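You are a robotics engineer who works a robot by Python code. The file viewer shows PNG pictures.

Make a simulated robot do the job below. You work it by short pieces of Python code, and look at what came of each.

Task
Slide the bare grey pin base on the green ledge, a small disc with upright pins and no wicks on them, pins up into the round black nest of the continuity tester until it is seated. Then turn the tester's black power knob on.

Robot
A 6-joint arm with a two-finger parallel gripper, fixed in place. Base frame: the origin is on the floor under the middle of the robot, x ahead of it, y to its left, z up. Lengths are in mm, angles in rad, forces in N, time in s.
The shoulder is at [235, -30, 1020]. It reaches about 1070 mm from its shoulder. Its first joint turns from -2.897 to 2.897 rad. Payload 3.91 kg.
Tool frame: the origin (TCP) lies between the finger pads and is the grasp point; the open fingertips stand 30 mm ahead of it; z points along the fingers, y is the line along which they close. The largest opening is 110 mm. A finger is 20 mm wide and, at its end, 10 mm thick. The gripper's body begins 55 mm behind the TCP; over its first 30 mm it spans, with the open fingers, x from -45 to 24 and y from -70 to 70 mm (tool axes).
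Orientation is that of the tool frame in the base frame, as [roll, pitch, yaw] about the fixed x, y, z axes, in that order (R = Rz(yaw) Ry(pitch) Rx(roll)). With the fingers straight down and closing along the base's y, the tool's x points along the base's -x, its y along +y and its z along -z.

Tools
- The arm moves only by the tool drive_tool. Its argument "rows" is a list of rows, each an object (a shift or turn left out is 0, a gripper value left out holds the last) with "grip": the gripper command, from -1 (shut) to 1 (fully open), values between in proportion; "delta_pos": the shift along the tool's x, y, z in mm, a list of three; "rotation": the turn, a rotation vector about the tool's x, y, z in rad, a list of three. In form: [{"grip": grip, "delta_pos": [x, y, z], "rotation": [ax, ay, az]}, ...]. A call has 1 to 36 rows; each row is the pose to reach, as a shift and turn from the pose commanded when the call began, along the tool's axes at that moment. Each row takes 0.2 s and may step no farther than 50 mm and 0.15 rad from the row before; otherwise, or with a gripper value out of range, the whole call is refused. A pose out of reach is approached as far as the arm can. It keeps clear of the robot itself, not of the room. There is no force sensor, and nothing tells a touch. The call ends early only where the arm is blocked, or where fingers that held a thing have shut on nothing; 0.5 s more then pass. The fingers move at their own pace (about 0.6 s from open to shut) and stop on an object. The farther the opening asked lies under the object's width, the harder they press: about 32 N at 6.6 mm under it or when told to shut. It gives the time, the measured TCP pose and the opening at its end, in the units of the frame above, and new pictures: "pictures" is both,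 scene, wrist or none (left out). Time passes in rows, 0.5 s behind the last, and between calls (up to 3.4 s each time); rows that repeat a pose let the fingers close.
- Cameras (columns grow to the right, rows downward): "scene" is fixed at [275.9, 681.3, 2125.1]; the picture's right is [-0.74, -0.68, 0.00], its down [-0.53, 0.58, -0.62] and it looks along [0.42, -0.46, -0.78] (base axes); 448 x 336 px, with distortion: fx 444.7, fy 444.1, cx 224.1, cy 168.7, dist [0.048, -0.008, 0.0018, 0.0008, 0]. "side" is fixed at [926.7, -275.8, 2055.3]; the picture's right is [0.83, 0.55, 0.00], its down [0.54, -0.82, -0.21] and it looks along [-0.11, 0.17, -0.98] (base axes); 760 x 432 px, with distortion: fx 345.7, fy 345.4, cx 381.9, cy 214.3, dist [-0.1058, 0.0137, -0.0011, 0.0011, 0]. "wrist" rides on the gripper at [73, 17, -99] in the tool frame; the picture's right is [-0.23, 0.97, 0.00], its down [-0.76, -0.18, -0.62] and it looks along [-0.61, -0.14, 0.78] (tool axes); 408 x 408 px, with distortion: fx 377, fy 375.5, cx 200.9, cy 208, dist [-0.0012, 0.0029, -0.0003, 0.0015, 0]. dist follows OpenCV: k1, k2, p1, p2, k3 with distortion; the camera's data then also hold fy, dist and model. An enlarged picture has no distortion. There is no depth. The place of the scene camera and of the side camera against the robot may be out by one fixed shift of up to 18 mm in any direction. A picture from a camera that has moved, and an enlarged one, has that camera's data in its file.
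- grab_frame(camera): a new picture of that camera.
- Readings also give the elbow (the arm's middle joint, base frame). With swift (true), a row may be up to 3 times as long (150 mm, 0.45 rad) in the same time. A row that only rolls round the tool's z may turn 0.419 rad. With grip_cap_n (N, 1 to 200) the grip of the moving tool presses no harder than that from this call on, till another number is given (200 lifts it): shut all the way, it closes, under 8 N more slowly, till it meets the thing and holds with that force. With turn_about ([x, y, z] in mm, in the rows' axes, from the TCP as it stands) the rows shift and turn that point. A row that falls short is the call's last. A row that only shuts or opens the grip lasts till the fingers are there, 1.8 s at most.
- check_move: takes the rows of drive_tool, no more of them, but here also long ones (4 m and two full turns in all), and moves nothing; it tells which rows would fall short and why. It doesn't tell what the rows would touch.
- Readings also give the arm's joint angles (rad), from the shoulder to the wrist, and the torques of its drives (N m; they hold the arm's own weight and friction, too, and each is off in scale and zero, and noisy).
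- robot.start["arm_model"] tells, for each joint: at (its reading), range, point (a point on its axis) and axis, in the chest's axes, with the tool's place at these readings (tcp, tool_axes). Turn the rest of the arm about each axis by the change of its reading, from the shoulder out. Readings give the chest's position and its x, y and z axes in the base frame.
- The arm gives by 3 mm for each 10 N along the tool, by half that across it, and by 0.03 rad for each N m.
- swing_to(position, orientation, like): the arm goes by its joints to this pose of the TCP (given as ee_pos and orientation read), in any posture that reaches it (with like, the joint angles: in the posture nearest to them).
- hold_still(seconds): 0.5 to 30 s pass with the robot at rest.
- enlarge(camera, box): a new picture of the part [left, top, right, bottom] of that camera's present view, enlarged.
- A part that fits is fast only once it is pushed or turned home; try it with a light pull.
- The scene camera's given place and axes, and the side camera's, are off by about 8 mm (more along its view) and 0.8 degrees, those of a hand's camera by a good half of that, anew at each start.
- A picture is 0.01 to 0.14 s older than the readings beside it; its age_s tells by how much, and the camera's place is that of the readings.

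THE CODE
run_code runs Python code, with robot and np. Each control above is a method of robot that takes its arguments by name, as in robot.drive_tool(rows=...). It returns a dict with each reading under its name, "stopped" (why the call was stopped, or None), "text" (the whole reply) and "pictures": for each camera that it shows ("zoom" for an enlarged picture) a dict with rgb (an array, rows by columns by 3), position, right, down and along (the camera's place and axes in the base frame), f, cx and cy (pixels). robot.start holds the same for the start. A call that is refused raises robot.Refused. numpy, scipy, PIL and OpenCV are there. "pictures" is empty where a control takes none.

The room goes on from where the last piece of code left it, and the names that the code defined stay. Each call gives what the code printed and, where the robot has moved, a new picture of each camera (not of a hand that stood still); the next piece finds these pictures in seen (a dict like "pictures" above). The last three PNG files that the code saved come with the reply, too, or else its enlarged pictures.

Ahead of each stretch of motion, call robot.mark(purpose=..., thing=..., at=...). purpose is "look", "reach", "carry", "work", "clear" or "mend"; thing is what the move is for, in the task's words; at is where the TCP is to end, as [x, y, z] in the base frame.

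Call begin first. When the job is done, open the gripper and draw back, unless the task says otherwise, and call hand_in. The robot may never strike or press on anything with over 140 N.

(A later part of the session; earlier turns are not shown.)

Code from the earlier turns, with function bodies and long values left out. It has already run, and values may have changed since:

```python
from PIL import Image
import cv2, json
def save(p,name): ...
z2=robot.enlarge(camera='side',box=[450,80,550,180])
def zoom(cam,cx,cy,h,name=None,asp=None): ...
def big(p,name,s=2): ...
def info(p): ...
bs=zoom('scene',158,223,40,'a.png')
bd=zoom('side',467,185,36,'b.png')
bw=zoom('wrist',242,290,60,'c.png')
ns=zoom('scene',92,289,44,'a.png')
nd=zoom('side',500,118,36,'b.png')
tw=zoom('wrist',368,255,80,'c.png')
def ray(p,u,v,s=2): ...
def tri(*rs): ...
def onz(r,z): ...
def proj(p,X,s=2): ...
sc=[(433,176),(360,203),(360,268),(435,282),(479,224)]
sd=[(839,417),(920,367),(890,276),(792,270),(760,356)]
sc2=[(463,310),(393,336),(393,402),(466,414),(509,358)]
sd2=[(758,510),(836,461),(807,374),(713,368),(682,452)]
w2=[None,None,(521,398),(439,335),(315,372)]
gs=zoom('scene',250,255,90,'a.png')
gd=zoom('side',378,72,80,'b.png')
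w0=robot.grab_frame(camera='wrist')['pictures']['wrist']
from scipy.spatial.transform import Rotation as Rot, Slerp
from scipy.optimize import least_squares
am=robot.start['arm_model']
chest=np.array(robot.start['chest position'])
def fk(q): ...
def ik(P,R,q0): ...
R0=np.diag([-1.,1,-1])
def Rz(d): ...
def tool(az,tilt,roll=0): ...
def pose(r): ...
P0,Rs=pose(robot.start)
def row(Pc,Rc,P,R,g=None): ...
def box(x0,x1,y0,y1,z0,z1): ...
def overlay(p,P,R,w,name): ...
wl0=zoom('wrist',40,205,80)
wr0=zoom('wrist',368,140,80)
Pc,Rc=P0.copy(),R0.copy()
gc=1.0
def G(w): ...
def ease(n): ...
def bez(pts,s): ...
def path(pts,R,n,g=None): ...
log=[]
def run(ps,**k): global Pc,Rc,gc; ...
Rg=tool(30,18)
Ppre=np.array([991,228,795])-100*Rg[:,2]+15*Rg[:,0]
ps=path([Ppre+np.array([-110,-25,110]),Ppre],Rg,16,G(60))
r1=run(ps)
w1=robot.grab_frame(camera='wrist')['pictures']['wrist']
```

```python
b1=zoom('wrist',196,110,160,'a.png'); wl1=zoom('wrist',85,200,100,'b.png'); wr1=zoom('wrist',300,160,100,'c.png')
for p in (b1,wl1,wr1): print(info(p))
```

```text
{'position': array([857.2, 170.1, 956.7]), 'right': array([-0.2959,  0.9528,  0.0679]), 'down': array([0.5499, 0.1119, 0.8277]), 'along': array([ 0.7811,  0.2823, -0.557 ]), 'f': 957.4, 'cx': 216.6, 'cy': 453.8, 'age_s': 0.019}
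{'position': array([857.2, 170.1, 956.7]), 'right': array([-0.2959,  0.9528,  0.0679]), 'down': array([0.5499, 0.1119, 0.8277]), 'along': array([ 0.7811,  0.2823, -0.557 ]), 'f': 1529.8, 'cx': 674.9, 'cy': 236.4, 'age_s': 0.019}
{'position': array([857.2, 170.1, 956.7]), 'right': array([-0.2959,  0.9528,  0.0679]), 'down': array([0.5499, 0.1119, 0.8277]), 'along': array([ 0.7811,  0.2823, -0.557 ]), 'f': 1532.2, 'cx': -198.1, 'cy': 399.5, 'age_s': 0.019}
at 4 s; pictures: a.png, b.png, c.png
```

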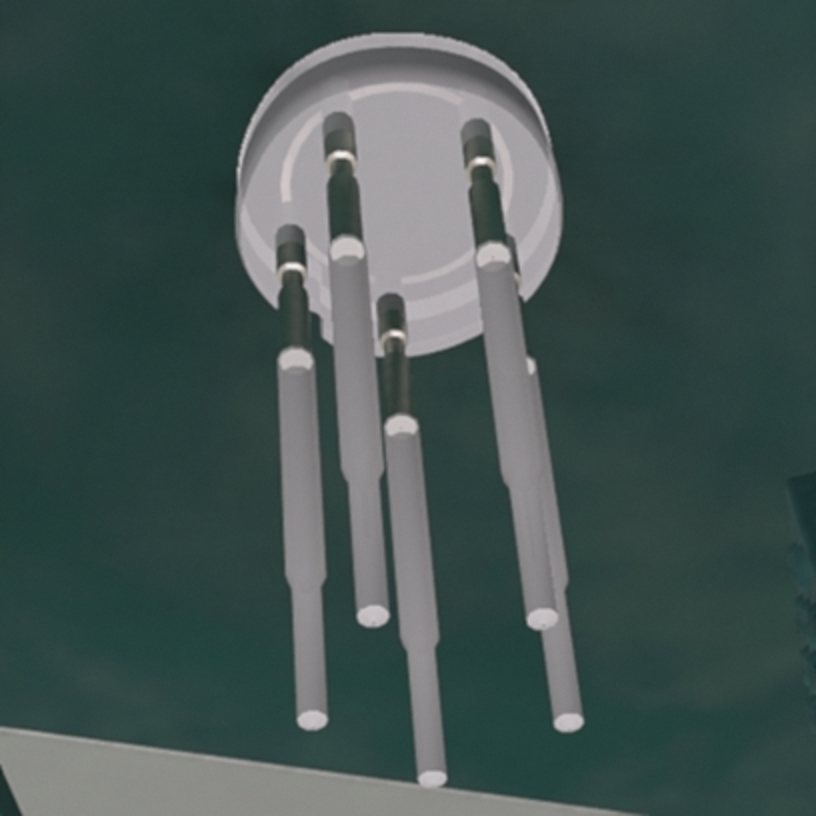

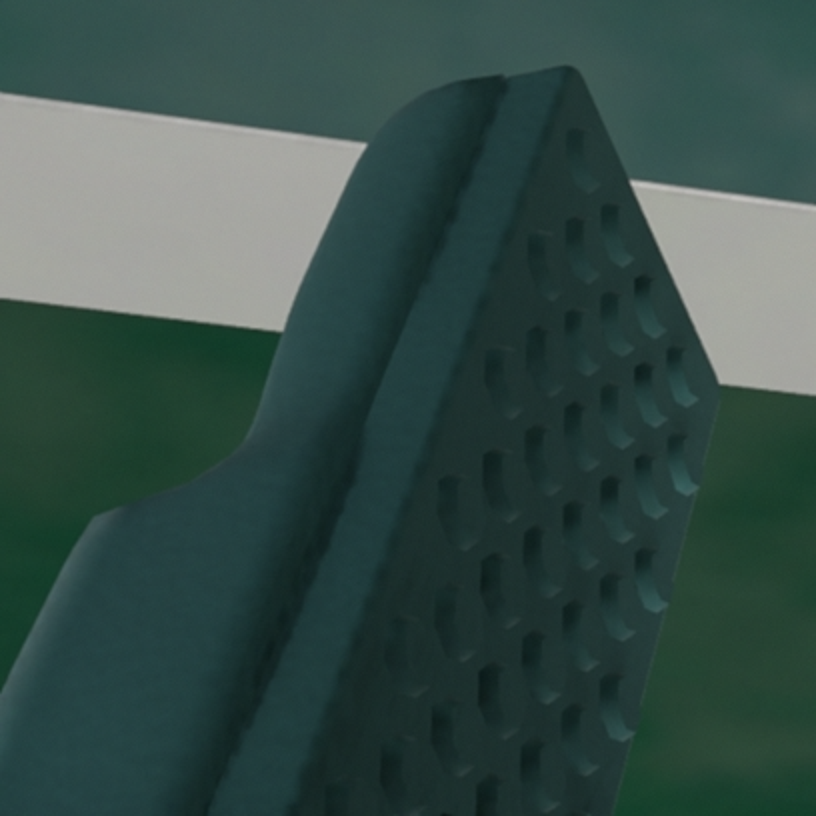

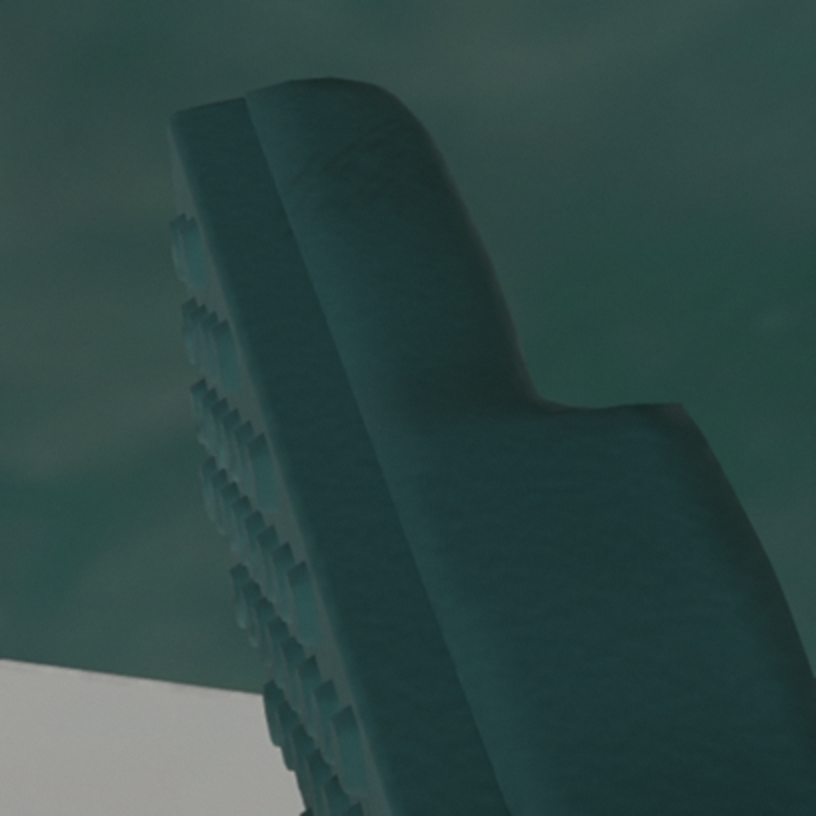

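```python
gs1=zoom('scene',176,198,76,'a.png'); gd1=zoom('side',460,168,66,'b.png'); f1=zoom('wrist',328,80,160,'c.png')
for p in (gs1,gd1,f1): print(info(p))
```

```text
{'position': array([ 275.9,  681.3, 2125.1]), 'right': array([-0.7365, -0.6764,  0.    ]), 'down': array([-0.5305,  0.5777, -0.6204]), 'along': array([ 0.4196, -0.4569, -0.7843]), 'f': 1947.5, 'cx': 434.1, 'cy': 38.1, 'age_s': 0.022}
{'position': array([ 926.7, -275.8, 2055.3]), 'right': array([0.8336, 0.5524, 0.    ]), 'down': array([ 0.5403, -0.8154, -0.2081]), 'along': array([-0.1149,  0.1735, -0.9781]), 'f': 2210.7, 'cx': -128.6, 'cy': 518.6, 'age_s': 0.016}
{'position': array([857.2, 170.1, 956.7]), 'right': array([-0.2959,  0.9528,  0.0679]), 'down': array([0.5499, 0.1119, 0.8277]), 'along': array([ 0.7811,  0.2823, -0.557 ]), 'f': 957.9, 'cx': -118.0, 'cy': 530.1, 'age_s': 0.019}
at 4 s; pictures: a.png, b.png, c.png
```

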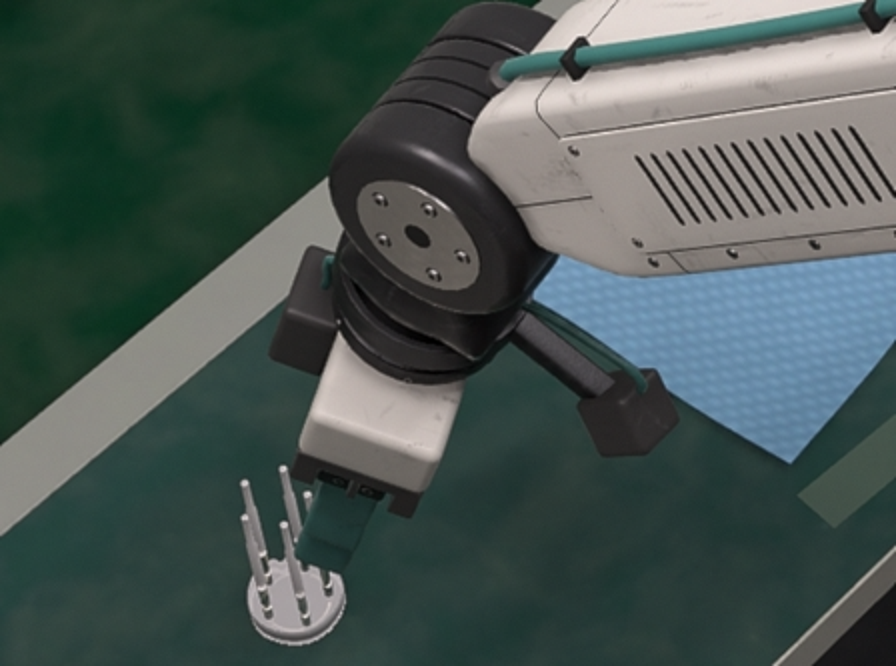

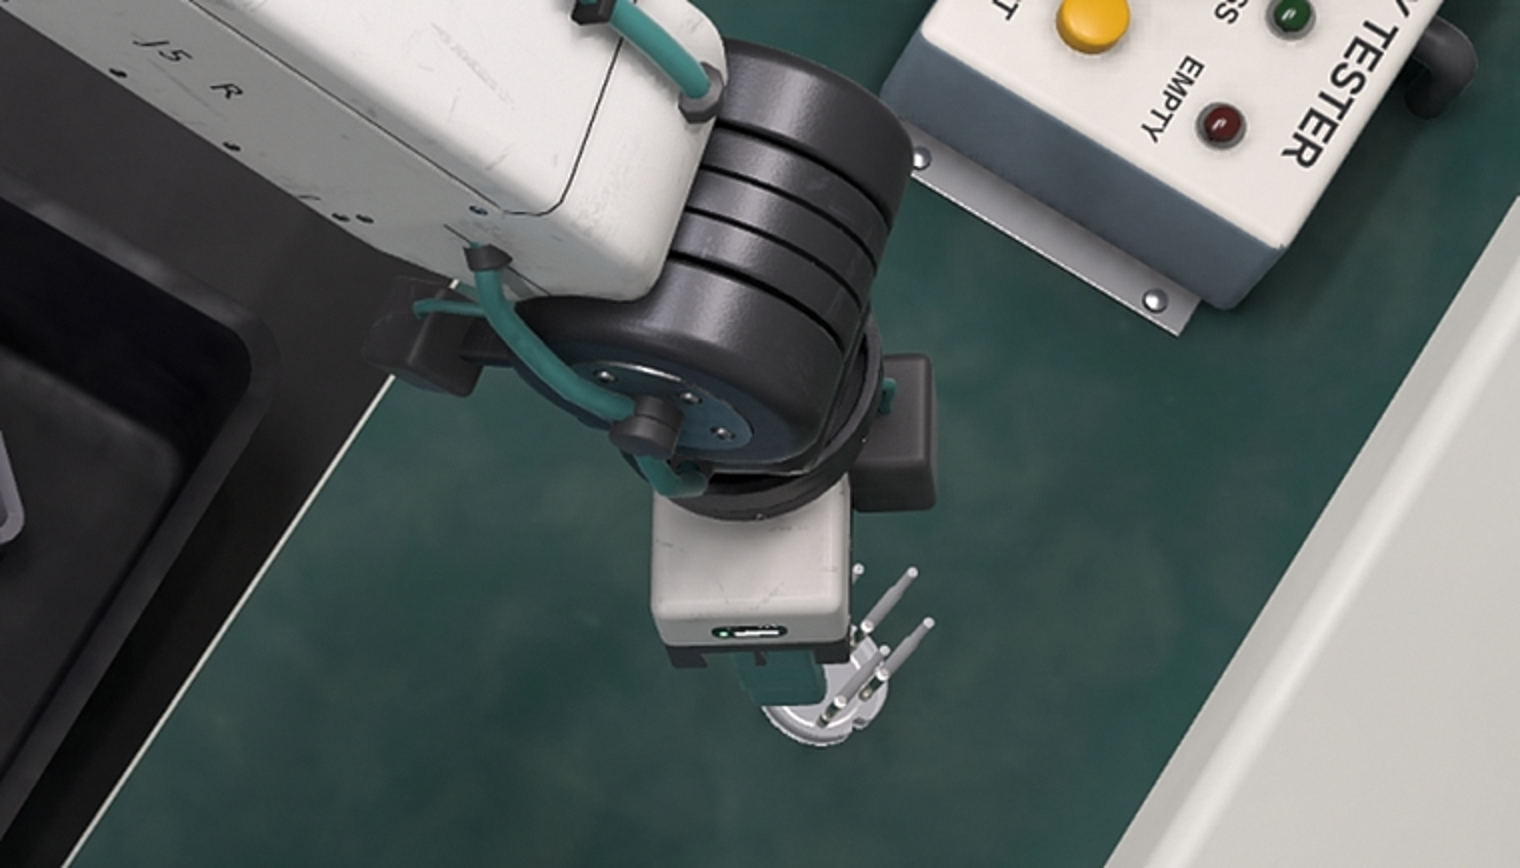

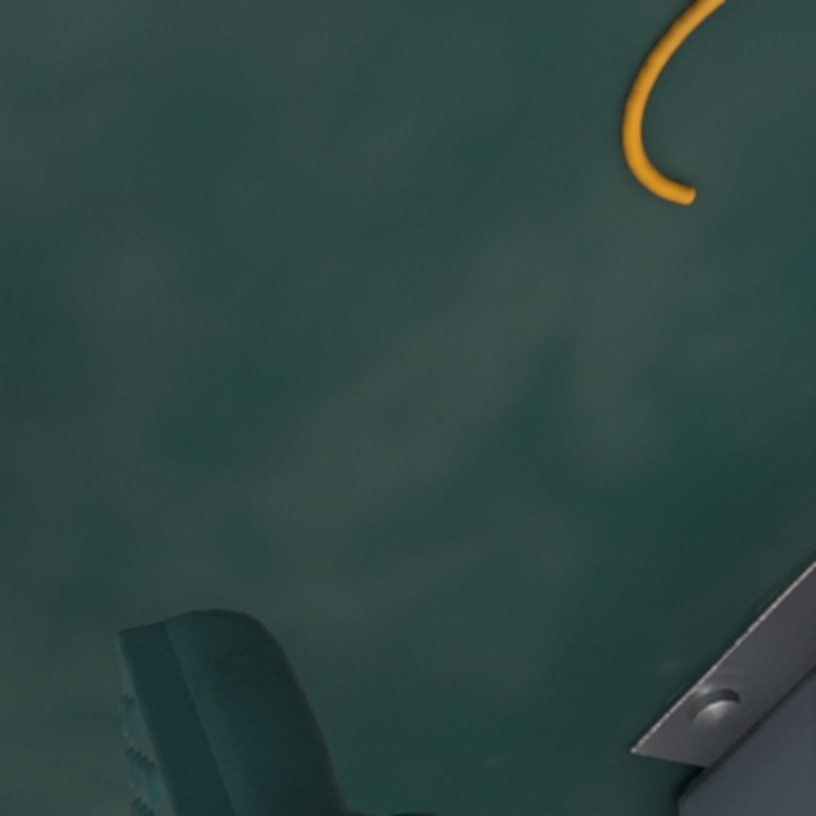

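```python
big(wl0,'a.png'); big(wr0,'b.png'); ts=zoom('scene',112,270,64,'c.png')
```

```text
at 4 s; pictures: a.png, b.png, c.png
```

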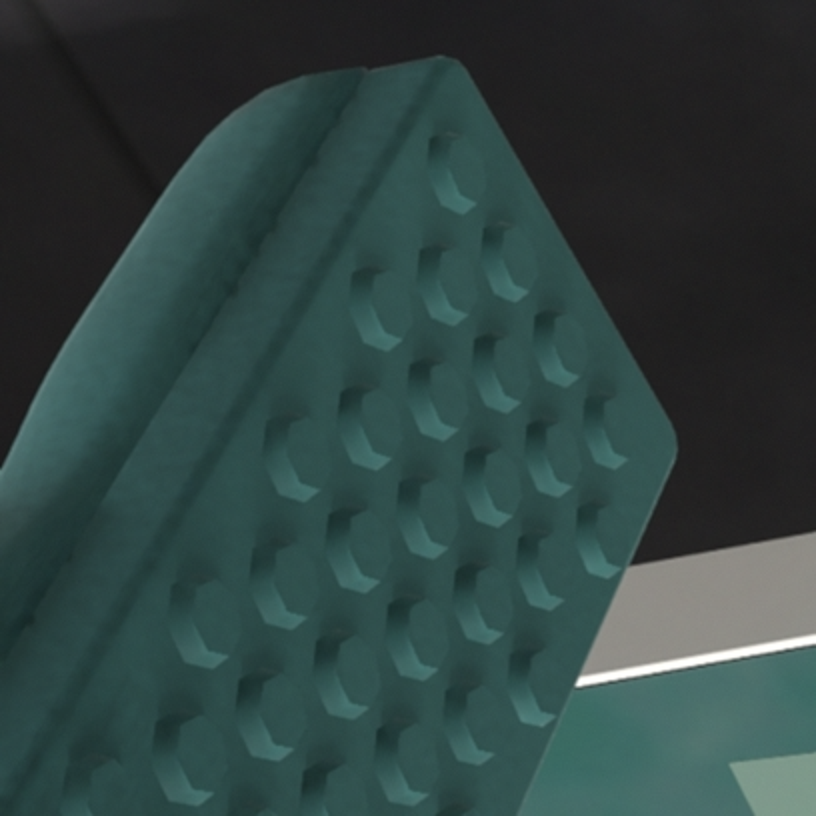

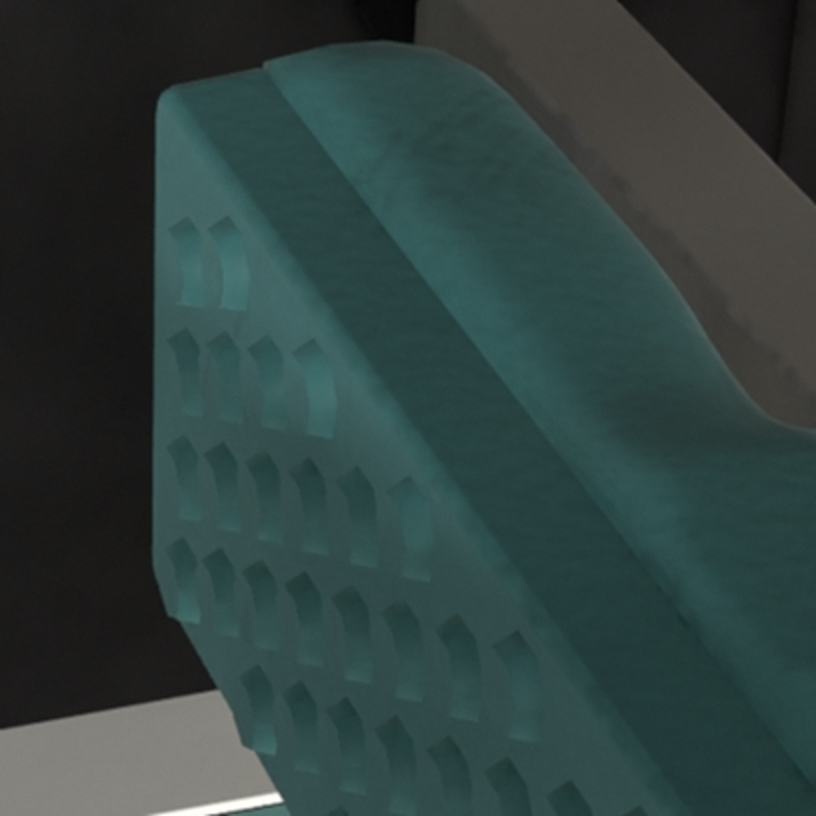

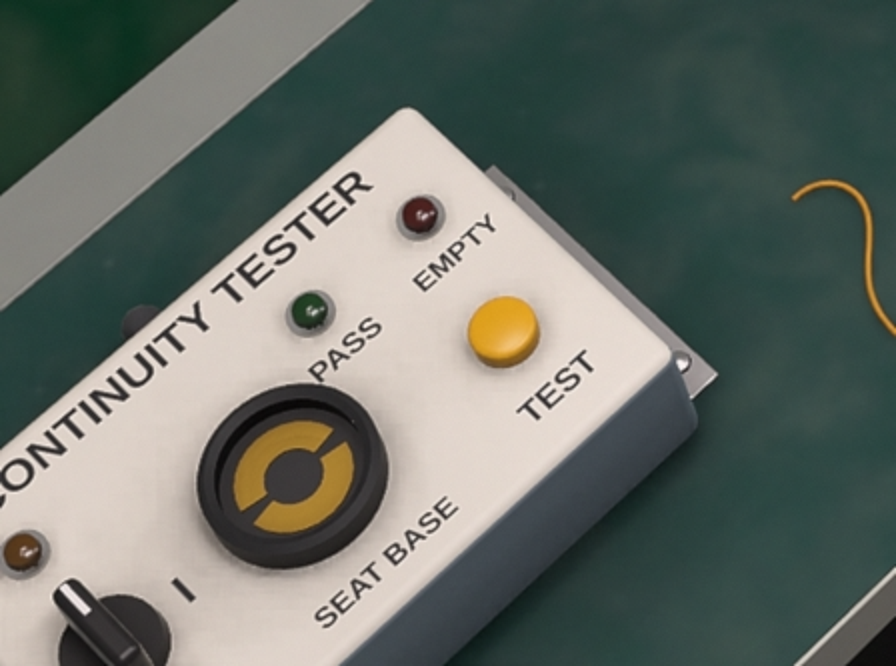

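```python
P1,R1=pose(r1); zd=z2['pictures']['zoom']
def camof(p):
    if abs(p['position'][2]-2125.1)<.1: return 'scene'
    if abs(p['position'][2]-2055.3)<.1: return 'side'
    return 'wrist'
def fix(p,cal):
    c=cal[camof(p)]; M=np.stack([p['right'],p['down'],p['along']],1)
    U,_,Vt=np.linalg.svd(M); M=U@Vt
    M2=M@Rot.from_rotvec(c[3:]*1e-3).as_matrix()
    q=dict(p); q.update(position=p['position']+M@c[:3],right=M2[:,0],down=M2[:,1],along=M2[:,2]); return q
obs=[]  # name, pic, uv, sigma
def O(n,*l,s=2):
    for p,u,v in l: obs.append((n,p,np.array([u,v],float),s))
t1=[(312,720),(432,779),(568,722),(542,618),(373,615)]; g1=[(296,360),(401,426),None,(493,256),(347,249)]
for i in range(5):
    O(('tip',i),(bs,*sc[i]),(bd,*sd[i]),(b1,*t1[i]),s=1.2)
    O(('ring',i),(bs,*sc2[i]),(bd,*sd2[i]),s=4)
    if g1[i]: O(('ring',i),(b1,*g1[i]),s=6)
    if w2[i]: O(('ring',i),(bw,*w2[i]),s=4)
O('fc_far',(f1,631,751),(gd1,1178,336),(tw,111,630),(ts,493,165))
O('fc_near',(tw,111,146),(ts,718,375),(zd,488,583))
O('sc_far',(f1,713,709),(gd1,1155,300),(tw,150,581))
O('sc_near',(tw,154,201),(gd1,919,158),(ts,681,361))
O('red',(gd1,1222,124),(ts,420,215),(tw,483,764),s=3)
O('green',(ns,546,18),(nd,767,847),(tw,790,725),s=3)
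O('yellow',(ns,826,38),(gd1,1096,15),(tw,569,549),s=3)
O('wire',(f1,693,197),(ts,793,199),(zd,478,706),(w0,602,497),s=3)
O('nest',(ns,522,258),(nd,676,562));O('mark',(ns,204,436),(nd,944,229));O('I',(ns,362,423),(nd,781,383));O('amber',(ns,128,367),(nd,1070,395))
poses={0:(P0,Rs,110,robot.start['joint angles']),1:(P1,R1,60.1,r1['joint angles'])}
O(('fin',0,1,-1),(wl0,456,55),s=4);O(('fin',0,-1,-1),(wl0,681,446),s=4);O(('fin',0,1,1),(wr0,158,88),s=4);O(('fin',0,-1,1),(wr0,152,570),s=8)
O(('fin',1,1,-1),(wl1,575,64),s=4);O(('fin',1,-1,-1),(wl1,722,388),s=4);O(('fin',1,1,1),(wr1,169,113),s=4)
O(('hub',0),(gs,472,206));O(('hub',1),(gs1,418,236));O(('led',0),(gd,669,519));O(('led',1),(gd1,723,634))
def adjust(verbose=True):
    V={'scene':(np.zeros(6),[12,12,15,10,10,10]),'side':(np.zeros(6),[12,12,15,10,10,10]),'wrist':(np.zeros(6),[4,4,6,6,6,6]),
       'base':(np.array([992,228,829,776,13.5,300.]),[50,50,50,50,5,30]),'fin':(np.array([9.7,.4,29.8]),[.4,.4,.4]),'hub':(np.array([45.]),[20]),'led':(np.array([8,-57,-80.]),[10,4,10])}
    for n,p,uv,s in obs:
        if isinstance(n,str) and n not in V: V[n]=(tri(*[ray(p2,*u2) for n2,p2,u2,_ in obs if n2==n])[0],[200]*3)
    keys=list(V); x0=np.concatenate([V[k][0] for k in keys]); sg=np.concatenate([V[k][1] for k in keys]); off=np.cumsum([0]+[len(V[k][0]) for k in keys])
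    un=lambda x:{k:x[off[i]:off[i+1]] for i,k in enumerate(keys)}
    ax5={k:fk(v[3])[2][5][1] for k,v in poses.items()}
    def pt(n,v):
        if isinstance(n,str): return v[n]
        if n[0] in('tip','ring'):
            b=v['base']; a=np.radians(b[5]+72*n[1]); return np.array([b[0]+b[4]*np.cos(a),b[1]+b[4]*np.sin(a),b[2] if n[0]=='tip' else b[3]])
        P,R,w,q=poses[n[1]]
        if n[0]=='fin': f=v['fin']; return P+R@np.array([n[2]*f[0],n[3]*(w/2+f[1]),f[2]])
        if n[0]=='hub': return P-205*R[:,2]+v['hub'][0]*ax5[n[1]]
        if n[0]=='led': return P+R@v['led']
    def f(x):
        v=un(x); fx={}
        for n,p,uv,s in obs:
            if id(p) not in fx: fx[id(p)]=fix(p,v)
        return np.concatenate([(proj(fx[id(p)],pt(n,v))-uv)/s for n,p,uv,s in obs]+[(x-x0)/sg])
    s=least_squares(f,x0,loss='soft_l1',f_scale=2); v=un(s.x); sd_=un(np.sqrt(np.diag(np.linalg.inv(s.jac.T@s.jac))))
    if verbose:
        for k in keys: print(k,v[k].round(1),'+-',sd_[k].round(1))
        for i,o in enumerate(obs):
            e=s.fun[2*i:2*i+2]
            if np.abs(e).max()>1.8: print('  res',o[0],camof(o[1]),(e*o[3]).round(1))
    return v
cal=adjust()
```

```text
scene [ 9.   0.6 15.8 -0.9  3.3 16.8] +- [2.3 3.6 3.9 2.5 2.  2. ]
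side [-8.   9.9 -2.   2.8  6.2 -0.6] +- [3.6 4.4 4.3 3.1 2.9 2.5]
wrist [ 2.6 -5.   7.1 -5.1  7.6  0.5] +- [0.3 0.4 0.9 1.1 1.3 2. ]
base [991.7 226.4 829.8 777.6  13.4 299.8] +- [0.9 0.4 0.9 1.1 0.1 0.2]
fin [ 9.5  0.2 29.8] +- [0.2 0.3 0.4]
hub [43.9] +- [1.4]
led [  3.7 -58.4 -89.3] +- [1.3 1.8 5.3]
fc_far [1027.8  386.6  750.9] +- [0.8 0.7 1. ]
fc_near [918.1 386.9 750.2] +- [1.  0.7 1.3]
sc_far [1016.   392.5  751.6] +- [0.7 0.8 1.1]
sc_near [929.6 392.5 751.6] +- [0.9 0.7 1.2]
red [1000.8  424.5  807. ] +- [1.1 0.8 1.3]
green [1000.6  467.6  807.7] +- [0.9 0.8 1.2]
yellow [951.3 432.2 809.7] +- [0.9 0.8 1.2]
wire [945.8 330.  750.4] +- [0.8 0.9 1.4]
nest [961.  504.8 808.8] +- [0.8 0.9 1.4]
mark [968.3 572.8 828.7] +- [0.8 1.1 1.5]
I [959.7 548.  804.1] +- [0.8 1.  1.5]
amber [1003.3  572.4  807. ] +- [0.9 1.1 1.5]
  res ('fin', 0, 1, -1) wrist [ 9.5 11.9]
  res ('fin', 0, -1, -1) wrist [8.7 5.7]
  res ('fin', 0, 1, 1) wrist [ 4.6 10.5]
  res ('fin', 1, 1, -1) wrist [-26.5 -31.1]
  res ('fin', 1, -1, -1) wrist [-22.6 -22.3]
  res ('fin', 1, 1, 1) wrist [-10.3 -38.2]
at 4 s; pictures: none, as the robot has not moved
```

```python
for p,(P,R,w,q) in ((w0,poses[0]),(w1,poses[1])):
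    print((R.T@(p['position']-P)).round(2),(R.T@p['right']).round(4),(R.T@p['along']).round(4))
    Pf,Rf,_=fk(q); print(' fk',Pf.round(1),P,(Rf.T@(p['position']-Pf)).round(2),(Rf.T@p['along']).round(4))
print((Rc.T@(w1['position']-Pc)).round(2),(Rc.T@w1['along']).round(4),Pc)
print(robot.grab_frame(camera='wrist')['text'])
print(r1['text'])
```

```text
[ 74.59  16.89 -99.51] [-2.279e-01  9.738e-01 -2.000e-04] [-0.6068 -0.1419  0.7821]
 fk [ 573.8  247.8 1080.6] [ 574.   248.4 1079.4] [ 74.37  17.44 -98.37] [-0.6066 -0.1418  0.7823]
[ 71.38  17.42 -97.73] [-0.2276  0.9738  0.0019] [-0.6068 -0.1433  0.7819]
 fk [952.1 203.9 886.9] [950.9 203.7 885.7] [ 72.88  17.74 -96.89] [-0.6078 -0.1423  0.7813]
[ 72.77  16.76 -98.54] [-0.6055 -0.1461  0.7824] [951.88375671 205.41622641 885.47039671]
taken
clock: 3.7
ee_pos: [950.9, 203.7, 885.7]
orientation: [3.142, 0.313, -2.621]
width: 60.1
joint angles: [-0.298, 0.752, 0.0, 1.463, 0.113, 0.625, -0.304]
joint torques: [-1.31, -24.26, 0.24, -11.33, 0.24, -0.44, -0.01]
elbow: [544.8, 63.9, 1306.4]
joints allow a turn about the tool's z of: [3.316, -2.618]
chest position: [235.4, -0.4, 1021.2]
chest axes: [[1.0, 0.0, -0.0001], [0.0, 1.0, 0.0], [0.0001, 0.0, 1.0]]
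at 4 s; pictures: none, as the robot has not moved
```

```python
mp=np.array([73,17,-98.7]); mr=np.array([-.2278,.9738,0.]); ma=np.array([-.6068,-.142,.782]); mr/=np.linalg.norm(mr); ma-=mr*(ma@mr); ma/=np.linalg.norm(ma)
MM=np.stack([mr,np.cross(ma,mr),ma],1)
wkey={}
def addpose(k,r,wp,cmd=None):
    P,R=pose(r); Pf,Rf,_=fk(r['joint angles'])
    Rw=Rot.from_matrix(np.stack([wp['right'],wp['down'],wp['along']],1)@MM.T).as_matrix(); Pw=wp['position']-Rw@mp
    Ps=[P,Pf,Pw]; Rl=[R,Rf,Rw]
    if cmd: Ps.append(cmd[0]); Rl.append(cmd[1])
    print('pose',k,np.array(Ps).round(1).tolist())
    poses[k]=(np.mean(Ps,0),Rot.from_matrix(Rl).mean().as_matrix(),r['width'],r['joint angles']); wkey[tuple(wp['position'])]=k
addpose(0,robot.start,w0); addpose(1,r1,w1,(Pc,Rc))
def tpose(k,v):
    P,R=poses[k][:2]; d=v.get(('pose',k),np.zeros(6))
    return P+d[:3],Rot.from_rotvec(d[3:]*1e-3).as_matrix()@R
def fix(p,cal):
    c=cal[camof(p)]
    if camof(p)=='wrist':
        P,R=tpose(wkey[tuple(p['position'])],cal); M=R@MM; o=P+R@mp
    else:
        M=np.stack([p['right'],p['down'],p['along']],1); U,_,Vt=np.linalg.svd(M); M=U@Vt; o=p['position']
    M2=M@Rot.from_rotvec(c[3:]*1e-3).as_matrix()
    q=dict(p); q.update(position=o+M@c[:3],right=M2[:,0],down=M2[:,1],along=M2[:,2]); return q
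extraV={}; extraPt={}
def adjust(verbose=True):
    V={'scene':(np.zeros(6),[12,12,15,10,10,10]),'side':(np.zeros(6),[12,12,15,10,10,10]),'wrist':(np.zeros(6),[4,4,6,6,6,6]),
       'base':(np.array([992,228,829,776,13.5,300.]),[50,50,50,50,5,30]),'fin':(np.array([9.7,.4,29.8]),[.4,.4,.4]),'hub':(np.array([45.]),[20]),'led':(np.array([8,-57,-80.]),[10,4,10])}
    V.update(extraV)
    for k in poses: V[('pose',k)]=(np.zeros(6),[.6,.6,.6,1.5,1.5,1.5])
    for n,p,uv,s in obs:
        if isinstance(n,str) and n not in V: V[n]=(tri(*[ray(p2,*u2) for n2,p2,u2,_ in obs if n2==n])[0],[200]*3)
    keys=list(V); x0=np.concatenate([V[k][0] for k in keys]); sg=np.concatenate([V[k][1] for k in keys]); off=np.cumsum([0]+[len(V[k][0]) for k in keys])
    un=lambda x:{k:x[off[i]:off[i+1]] for i,k in enumerate(keys)}
    ax5={k:fk(v[3])[2][5][1] for k,v in poses.items()}
    def pt(n,v):
        if isinstance(n,str): return v[n]
        if n[0] in extraPt: return extraPt[n[0]](n,v)
        if n[0] in('tip','ring'):
            b=v['base']; a=np.radians(b[5]+72*n[1]); return np.array([b[0]+b[4]*np.cos(a),b[1]+b[4]*np.sin(a),b[2] if n[0]=='tip' else b[3]])
        P,R=tpose(n[1],v); w=poses[n[1]][2]
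        if n[0]=='fin': f=v['fin']; return P+R@np.array([n[2]*f[0],n[3]*(w/2+f[1]),f[2]])
        if n[0]=='hub': return P-205*R[:,2]+v['hub'][0]*ax5[n[1]]
        if n[0]=='led': return P+R@v['led']
    def f(x):
        v=un(x); fx={}
        for n,p,uv,s in obs:
            if id(p) not in fx: fx[id(p)]=fix(p,v)
        return np.concatenate([(proj(fx[id(p)],pt(n,v))-uv)/s for n,p,uv,s in obs]+[(x-x0)/sg])
    s=least_squares(f,x0); s=least_squares(f,s.x,loss='soft_l1',f_scale=2); v=un(s.x); sd_=un(np.sqrt(np.diag(np.linalg.inv(s.jac.T@s.jac))))
    if verbose:
        for k in keys: print(k,v[k].round(1),'+-',sd_[k].round(1))
        for i,o in enumerate(obs):
            e=s.fun[2*i:2*i+2]
            if np.abs(e).max()>1.8: print('  res',o[0],camof(o[1]),(e*o[3]).round(1))
    return v
cal=adjust()
B=cal['base']
def draw(p,curves,name):
    q=fix(p,cal); im=np.array(Image.fromarray(p['rgb'].astype(np.uint8)).resize((p['rgb'].shape[1]*2,p['rgb'].shape[0]*2),Image.BICUBIC))
    cols=[(255,0,0),(0,255,0),(0,120,255),(255,255,0),(255,0,255),(0,255,255)]
    for i,c in enumerate(curves):
        cv2.polylines(im,[(proj(q,c)*16).astype(np.int32)],False,cols[i%6],1,cv2.LINE_AA,4)
    Image.fromarray(im).save(name)
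def circ(c,r,R=np.eye(3)):
    a=np.linspace(0,2*np.pi,73); return np.array(c)+(R@np.stack([r*np.cos(a),r*np.sin(a),0*a])).T
cs=[circ([B[0],B[1],B[2]-80],20),circ([B[0],B[1],B[2]-72],20)]
draw(b1,cs,'a.png');draw(bw,cs,'b.png')
q=fix(b1,cal)
a=np.radians(B[5]); 
for z in range(750,835,5): print(z,proj(q,[B[0]+B[4]*np.cos(a),B[1]+B[4]*np.sin(a),z]).round(0))
```

```text
pose 0 [[574.0, 248.4, 1079.4], [573.8, 247.8, 1080.6], [572.4, 248.3, 1080.2]]
pose 1 [[950.9, 203.7, 885.7], [952.1, 203.9, 886.9], [952.4, 204.8, 885.3], [951.9, 205.4, 885.5]]
scene [ 5.7 -5.5 14.3 -4.1  6.7 12.2] +- [2.6 3.8 4.2 2.6 2.1 2.2]
side [-6.8  7.2 -5.   1.   3.2 -1. ] +- [3.8 4.5 4.7 3.2 3.  2.7]
wrist [ 3.1 -4.8  4.5 -1.7  4.  -1.7] +- [0.4 0.4 0.7 2.3 2.1 1.4]
base [989.3 225.2 831.1 778.5  13.4 299.8] +- [1.1 0.6 1.1 1.3 0.1 0.2]
fin [ 9.6  0.7 29.8] +- [0.1 0.2 0.4]
hub [40.7] +- [1.3]
led [  7.  -56.5 -86.4] +- [1.2 1.8 5.3]
('pose', 0) [ 0.   0.1  0.  -0.4 -0.5  0.2] +- [0.6 0.6 0.6 1.4 1.3 1.3]
('pose', 1) [-0.  -0.  -0.   0.1  0.4  0.1] +- [0.6 0.6 0.6 1.3 1.4 1.4]
fc_far [1025.   385.2  751.6] +- [1.2 1.  1.4]
fc_near [915.3 385.4 751.4] +- [1.2 0.9 1.5]
sc_far [1013.2  391.   752.4] +- [1.2 1.  1.4]
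sc_near [926.9 391.1 752.7] +- [1.1 0.9 1.5]
red [998.1 423.2 807.5] +- [1.3 1.  1.5]
green [998.  466.2 808.2] +- [1.2 1.1 1.4]
yellow [948.7 430.9 810.5] +- [1.2 1.  1.4]
wire [942.9 328.6 751.5] +- [1.  1.  1.5]
nest [958.3 503.5 809.5] +- [1.2 1.1 1.6]
mark [965.5 571.5 829.4] +- [1.2 1.3 1.7]
I [956.9 546.7 804.7] +- [1.2 1.2 1.7]
amber [1000.5  571.2  807.4] +- [1.3 1.3 1.7]
750 [289. 202.]
755 [290. 228.]
760 [291. 255.]
765 [292. 282.]
770 [294. 310.]
775 [295. 339.]
780 [296. 368.]
785 [298. 398.]
790 [299. 430.]
795 [300. 461.]
800 [302. 494.]
805 [303. 528.]
810 [305. 563.]
815 [307. 598.]
820 [308. 635.]
825 [310. 672.]
830 [312. 711.]
at 4 s; pictures: a.png, b.png
```

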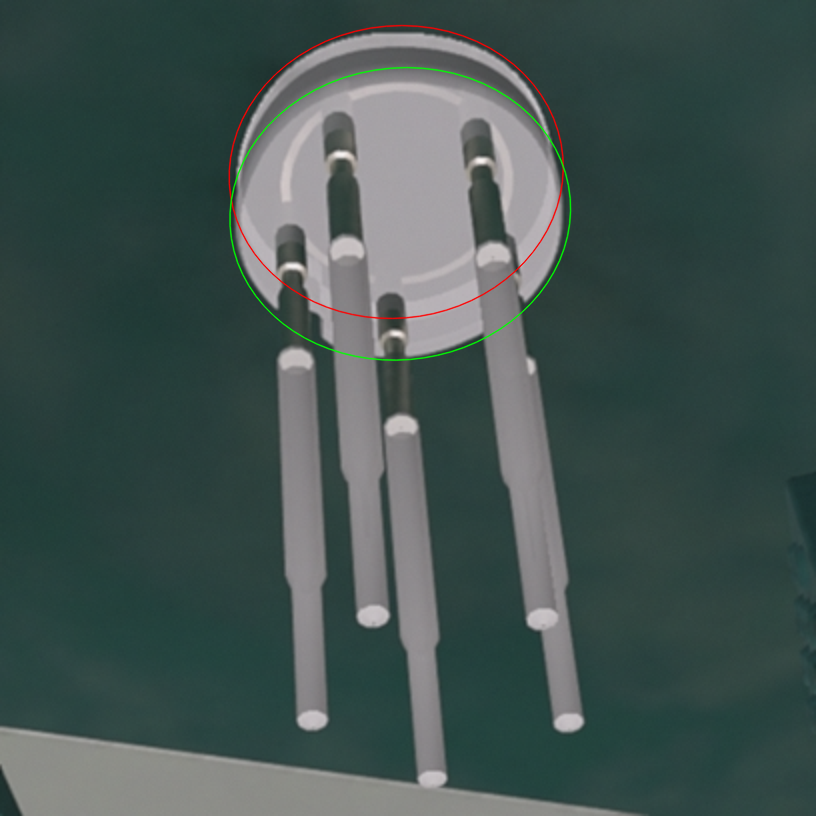

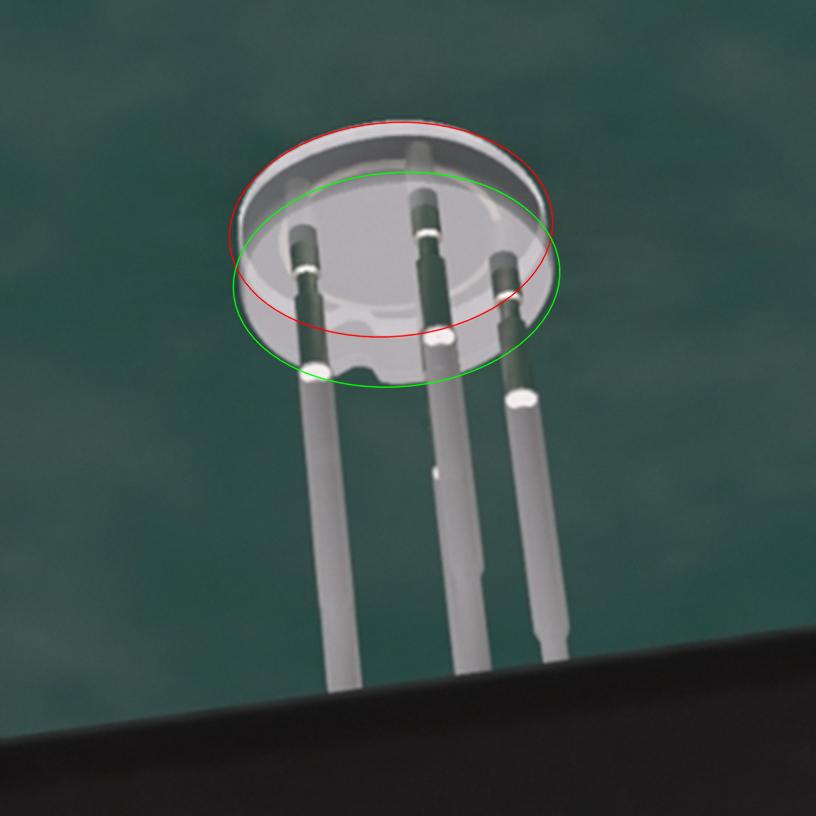

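```python
Pg=np.array([B[0],B[1],796.])-8*Rg[:,2]-1.3*Rg[:,1]
robot.mark(purpose='reach',thing='bare grey pin base',at=Pg.tolist())
r2=run(path([Pg-55*Rg[:,2],Pg],Rg,8,G(44)))
w2p=robot.grab_frame(camera='wrist')['pictures']['wrist']; addpose(2,r2,w2p,(Pc,Rc))
b2=zoom('wrist',200,200,300)
def pins(b): return [np.array([[b[0]+b[4]*np.cos(a),b[1]+b[4]*np.sin(a),z] for z in (b[3],b[2])]) for a in np.radians(b[5]+72*np.arange(5))]
draw(b2,pins(B)+[circ([B[0],B[1],750.7],19.2)],'a.png')
```

```text
stopped None P [986.6 223.2 804.2] err [-1.2  0.4  0.6] rot err [ 0.0007  0.0018 -0.0025] w 43.1 
 q [-0.307, 0.944, 0.0, 1.312, 0.122, 0.583, -0.305] tau [-1.29, -27.31, 0.2, -10.99, 0.2, -0.38, -0.07]
pose 2 [[986.6, 223.2, 804.2], [987.3, 222.4, 805.0], [986.5, 223.8, 803.6], [987.8, 222.8, 803.6]]
at 6 s; pictures: scene, wrist, side, a.png
```

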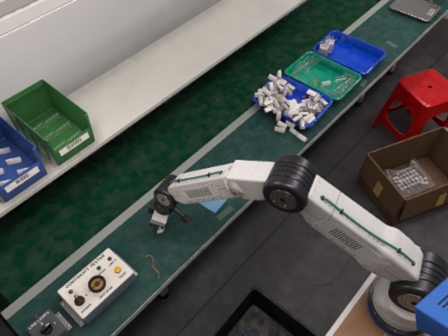

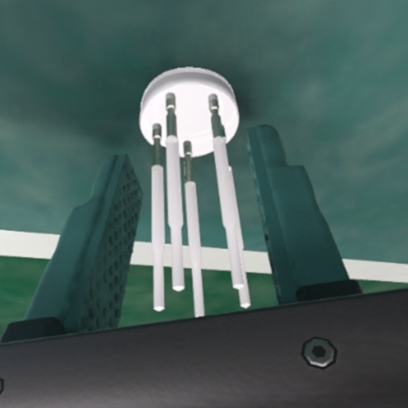

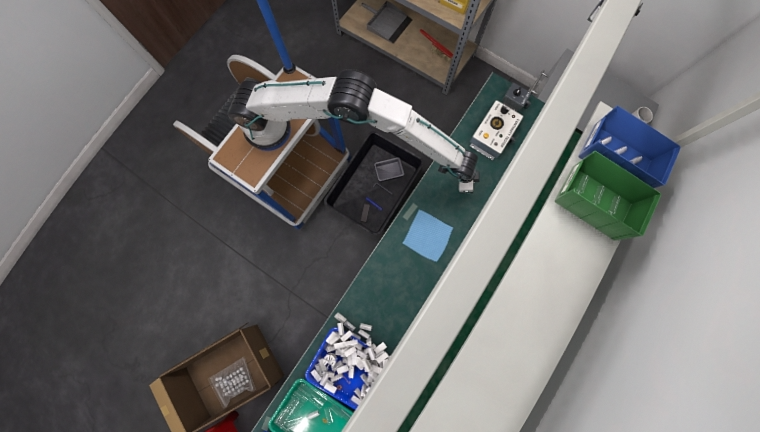

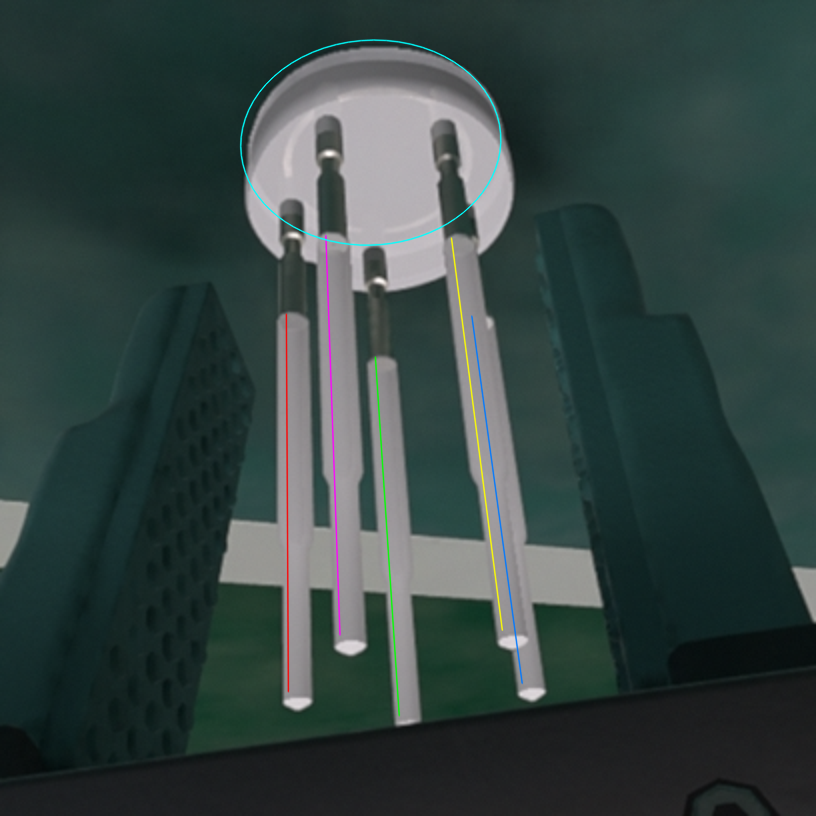

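```python
for i,uv in {0:(297,702),2:(531,692),3:(512,641),4:(350,646)}.items(): O(('tip',i),(b2,*uv),s=1.5)
cal=adjust(False); B=cal['base']; P,R=tpose(2,cal); print(B.round(1),cal['nest'].round(1),(R.T@(np.array([B[0],B[1],B[2]-35])-P)).round(1), cal['wrist'].round(1))
r3=run([(Pc,Rc,-1)],grip_cap_n=20)
w3=robot.grab_frame(camera='wrist')['pictures']['wrist']; addpose(3,r3,w3,(Pc,Rc))
b3=zoom('wrist',200,200,300)
draw(b3,pins(B)+[circ([B[0],B[1],B[2]-80.4],19.2)],'a.png')
```

```text
[989.2 225.6 831.8 779.3  13.3 299.8] [958.  503.6 810.5] [-1.1  1.5  7.7] [ 2.9 -4.9  4.5 -2.7  5.2 -1.3]
stopped None P [986.8 223.2 804.4] err [-1.   0.4  0.8] rot err [ 0.0016  0.0022 -0.0032] w 27.5 
 q [-0.307, 0.946, 0.0, 1.311, 0.122, 0.585, -0.305] tau [-1.28, -27.24, 0.45, -11.48, 0.04, -0.39, 0.03]
pose 3 [[986.8, 223.2, 804.4], [986.9, 222.3, 803.7], [986.8, 223.8, 803.9], [987.8, 222.8, 803.6]]
at 7 s; pictures: scene, wrist, side, a.png
```

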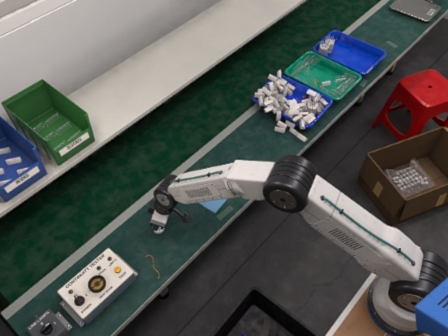

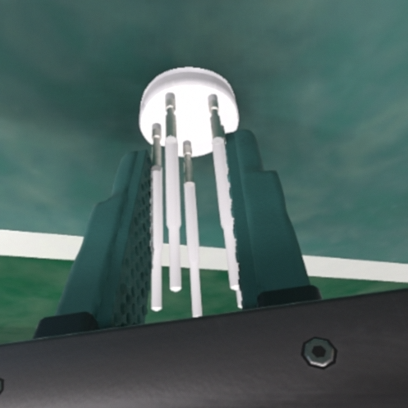

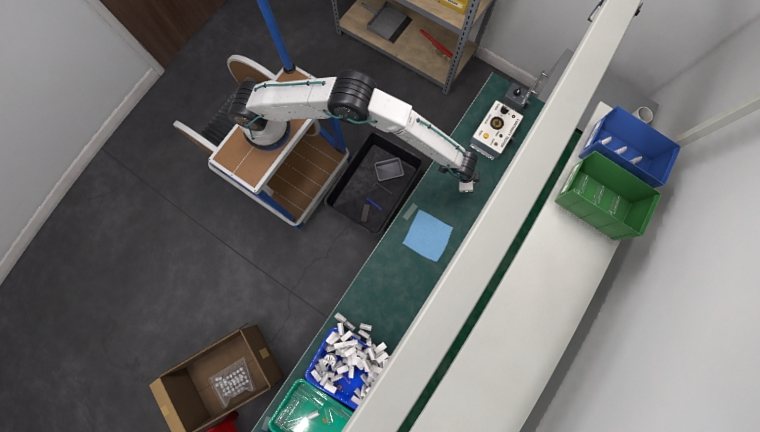

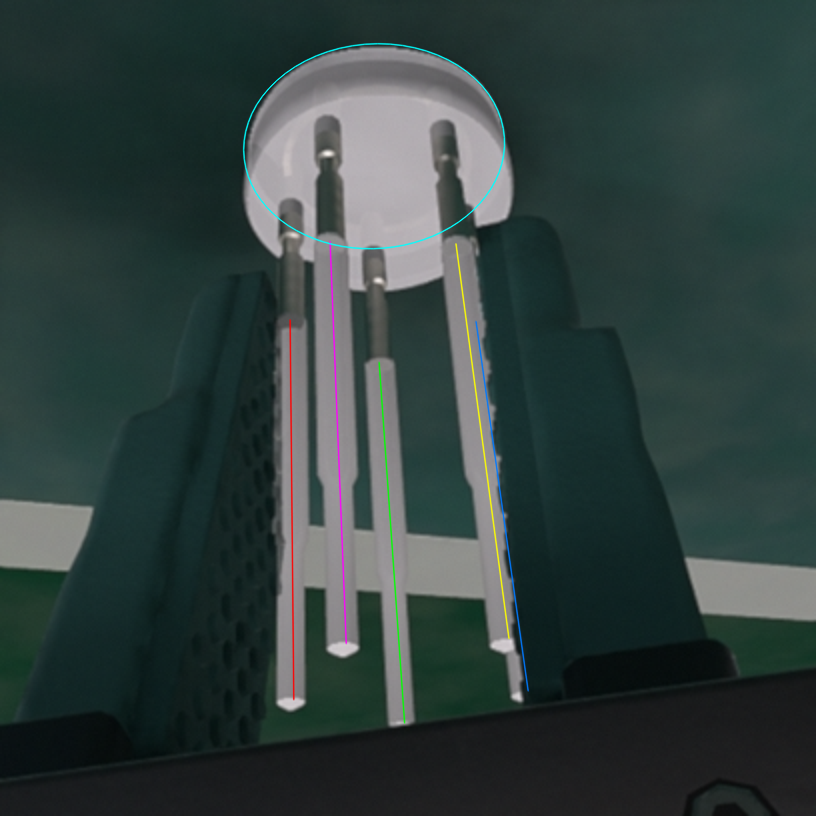

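```python
offs=Pc-np.array([B[0],B[1],B[2]-80.4]); Pseat=cal['nest']+offs; Ph=Pseat+[0,0,28]
ps=path([Pc+[0,0,110],Ph+[0,-110,50],Ph+[0,0,30],Ph],Rg,15)
for p in ps: print((p[0]-offs).round(0),end=' ')
print(robot.check_move(rows=[row(Pc,Rc,*p) for p in ps])['text'], max(np.linalg.norm(a[0]-b[0]) for a,b in zip(ps[1:],ps[:-1])))
robot.mark(purpose='carry',thing='bare grey pin base',at=Ph.tolist())
r4=run(ps)
w4=robot.grab_frame(camera='wrist')['pictures']['wrist']; addpose(4,r4,w4,(Pc,Rc))
b4=zoom('wrist',200,200,300,'a.png'); n4=zoom('wrist',190,90,180,'b.png'); big(w4,'c.png')
```

```text
[989. 226. 756.] [989. 227. 769.] [988. 234. 789.] [985. 249. 811.] [981. 275. 833.] [976. 311. 850.] [970. 354. 862.] [965. 397. 867.] [962. 436. 867.] [960. 466. 862.] [959. 487. 856.] [958. 498. 849.] [958. 502. 844.] [958. 504. 840.] [958. 504. 839.] every row is in reach 44.32026494555834
stopped None P [956.2 501.1 891.7] err [-0.5  0.2  0.9] rot err [ 0.0007  0.0018 -0.0035] w 27.3 
 q [-0.642, 1.138, 0.0, 0.707, -0.042, 0.986, 0.141] tau [-1.55, -30.2, 0.34, -14.07, -0.04, -0.33, 0.02]
pose 4 [[956.2, 501.1, 891.7], [956.8, 500.1, 892.5], [956.4, 501.5, 891.8], [956.7, 500.9, 890.8]]
at 10 s; pictures: scene, wrist, side, a.png, b.png, c.png
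```

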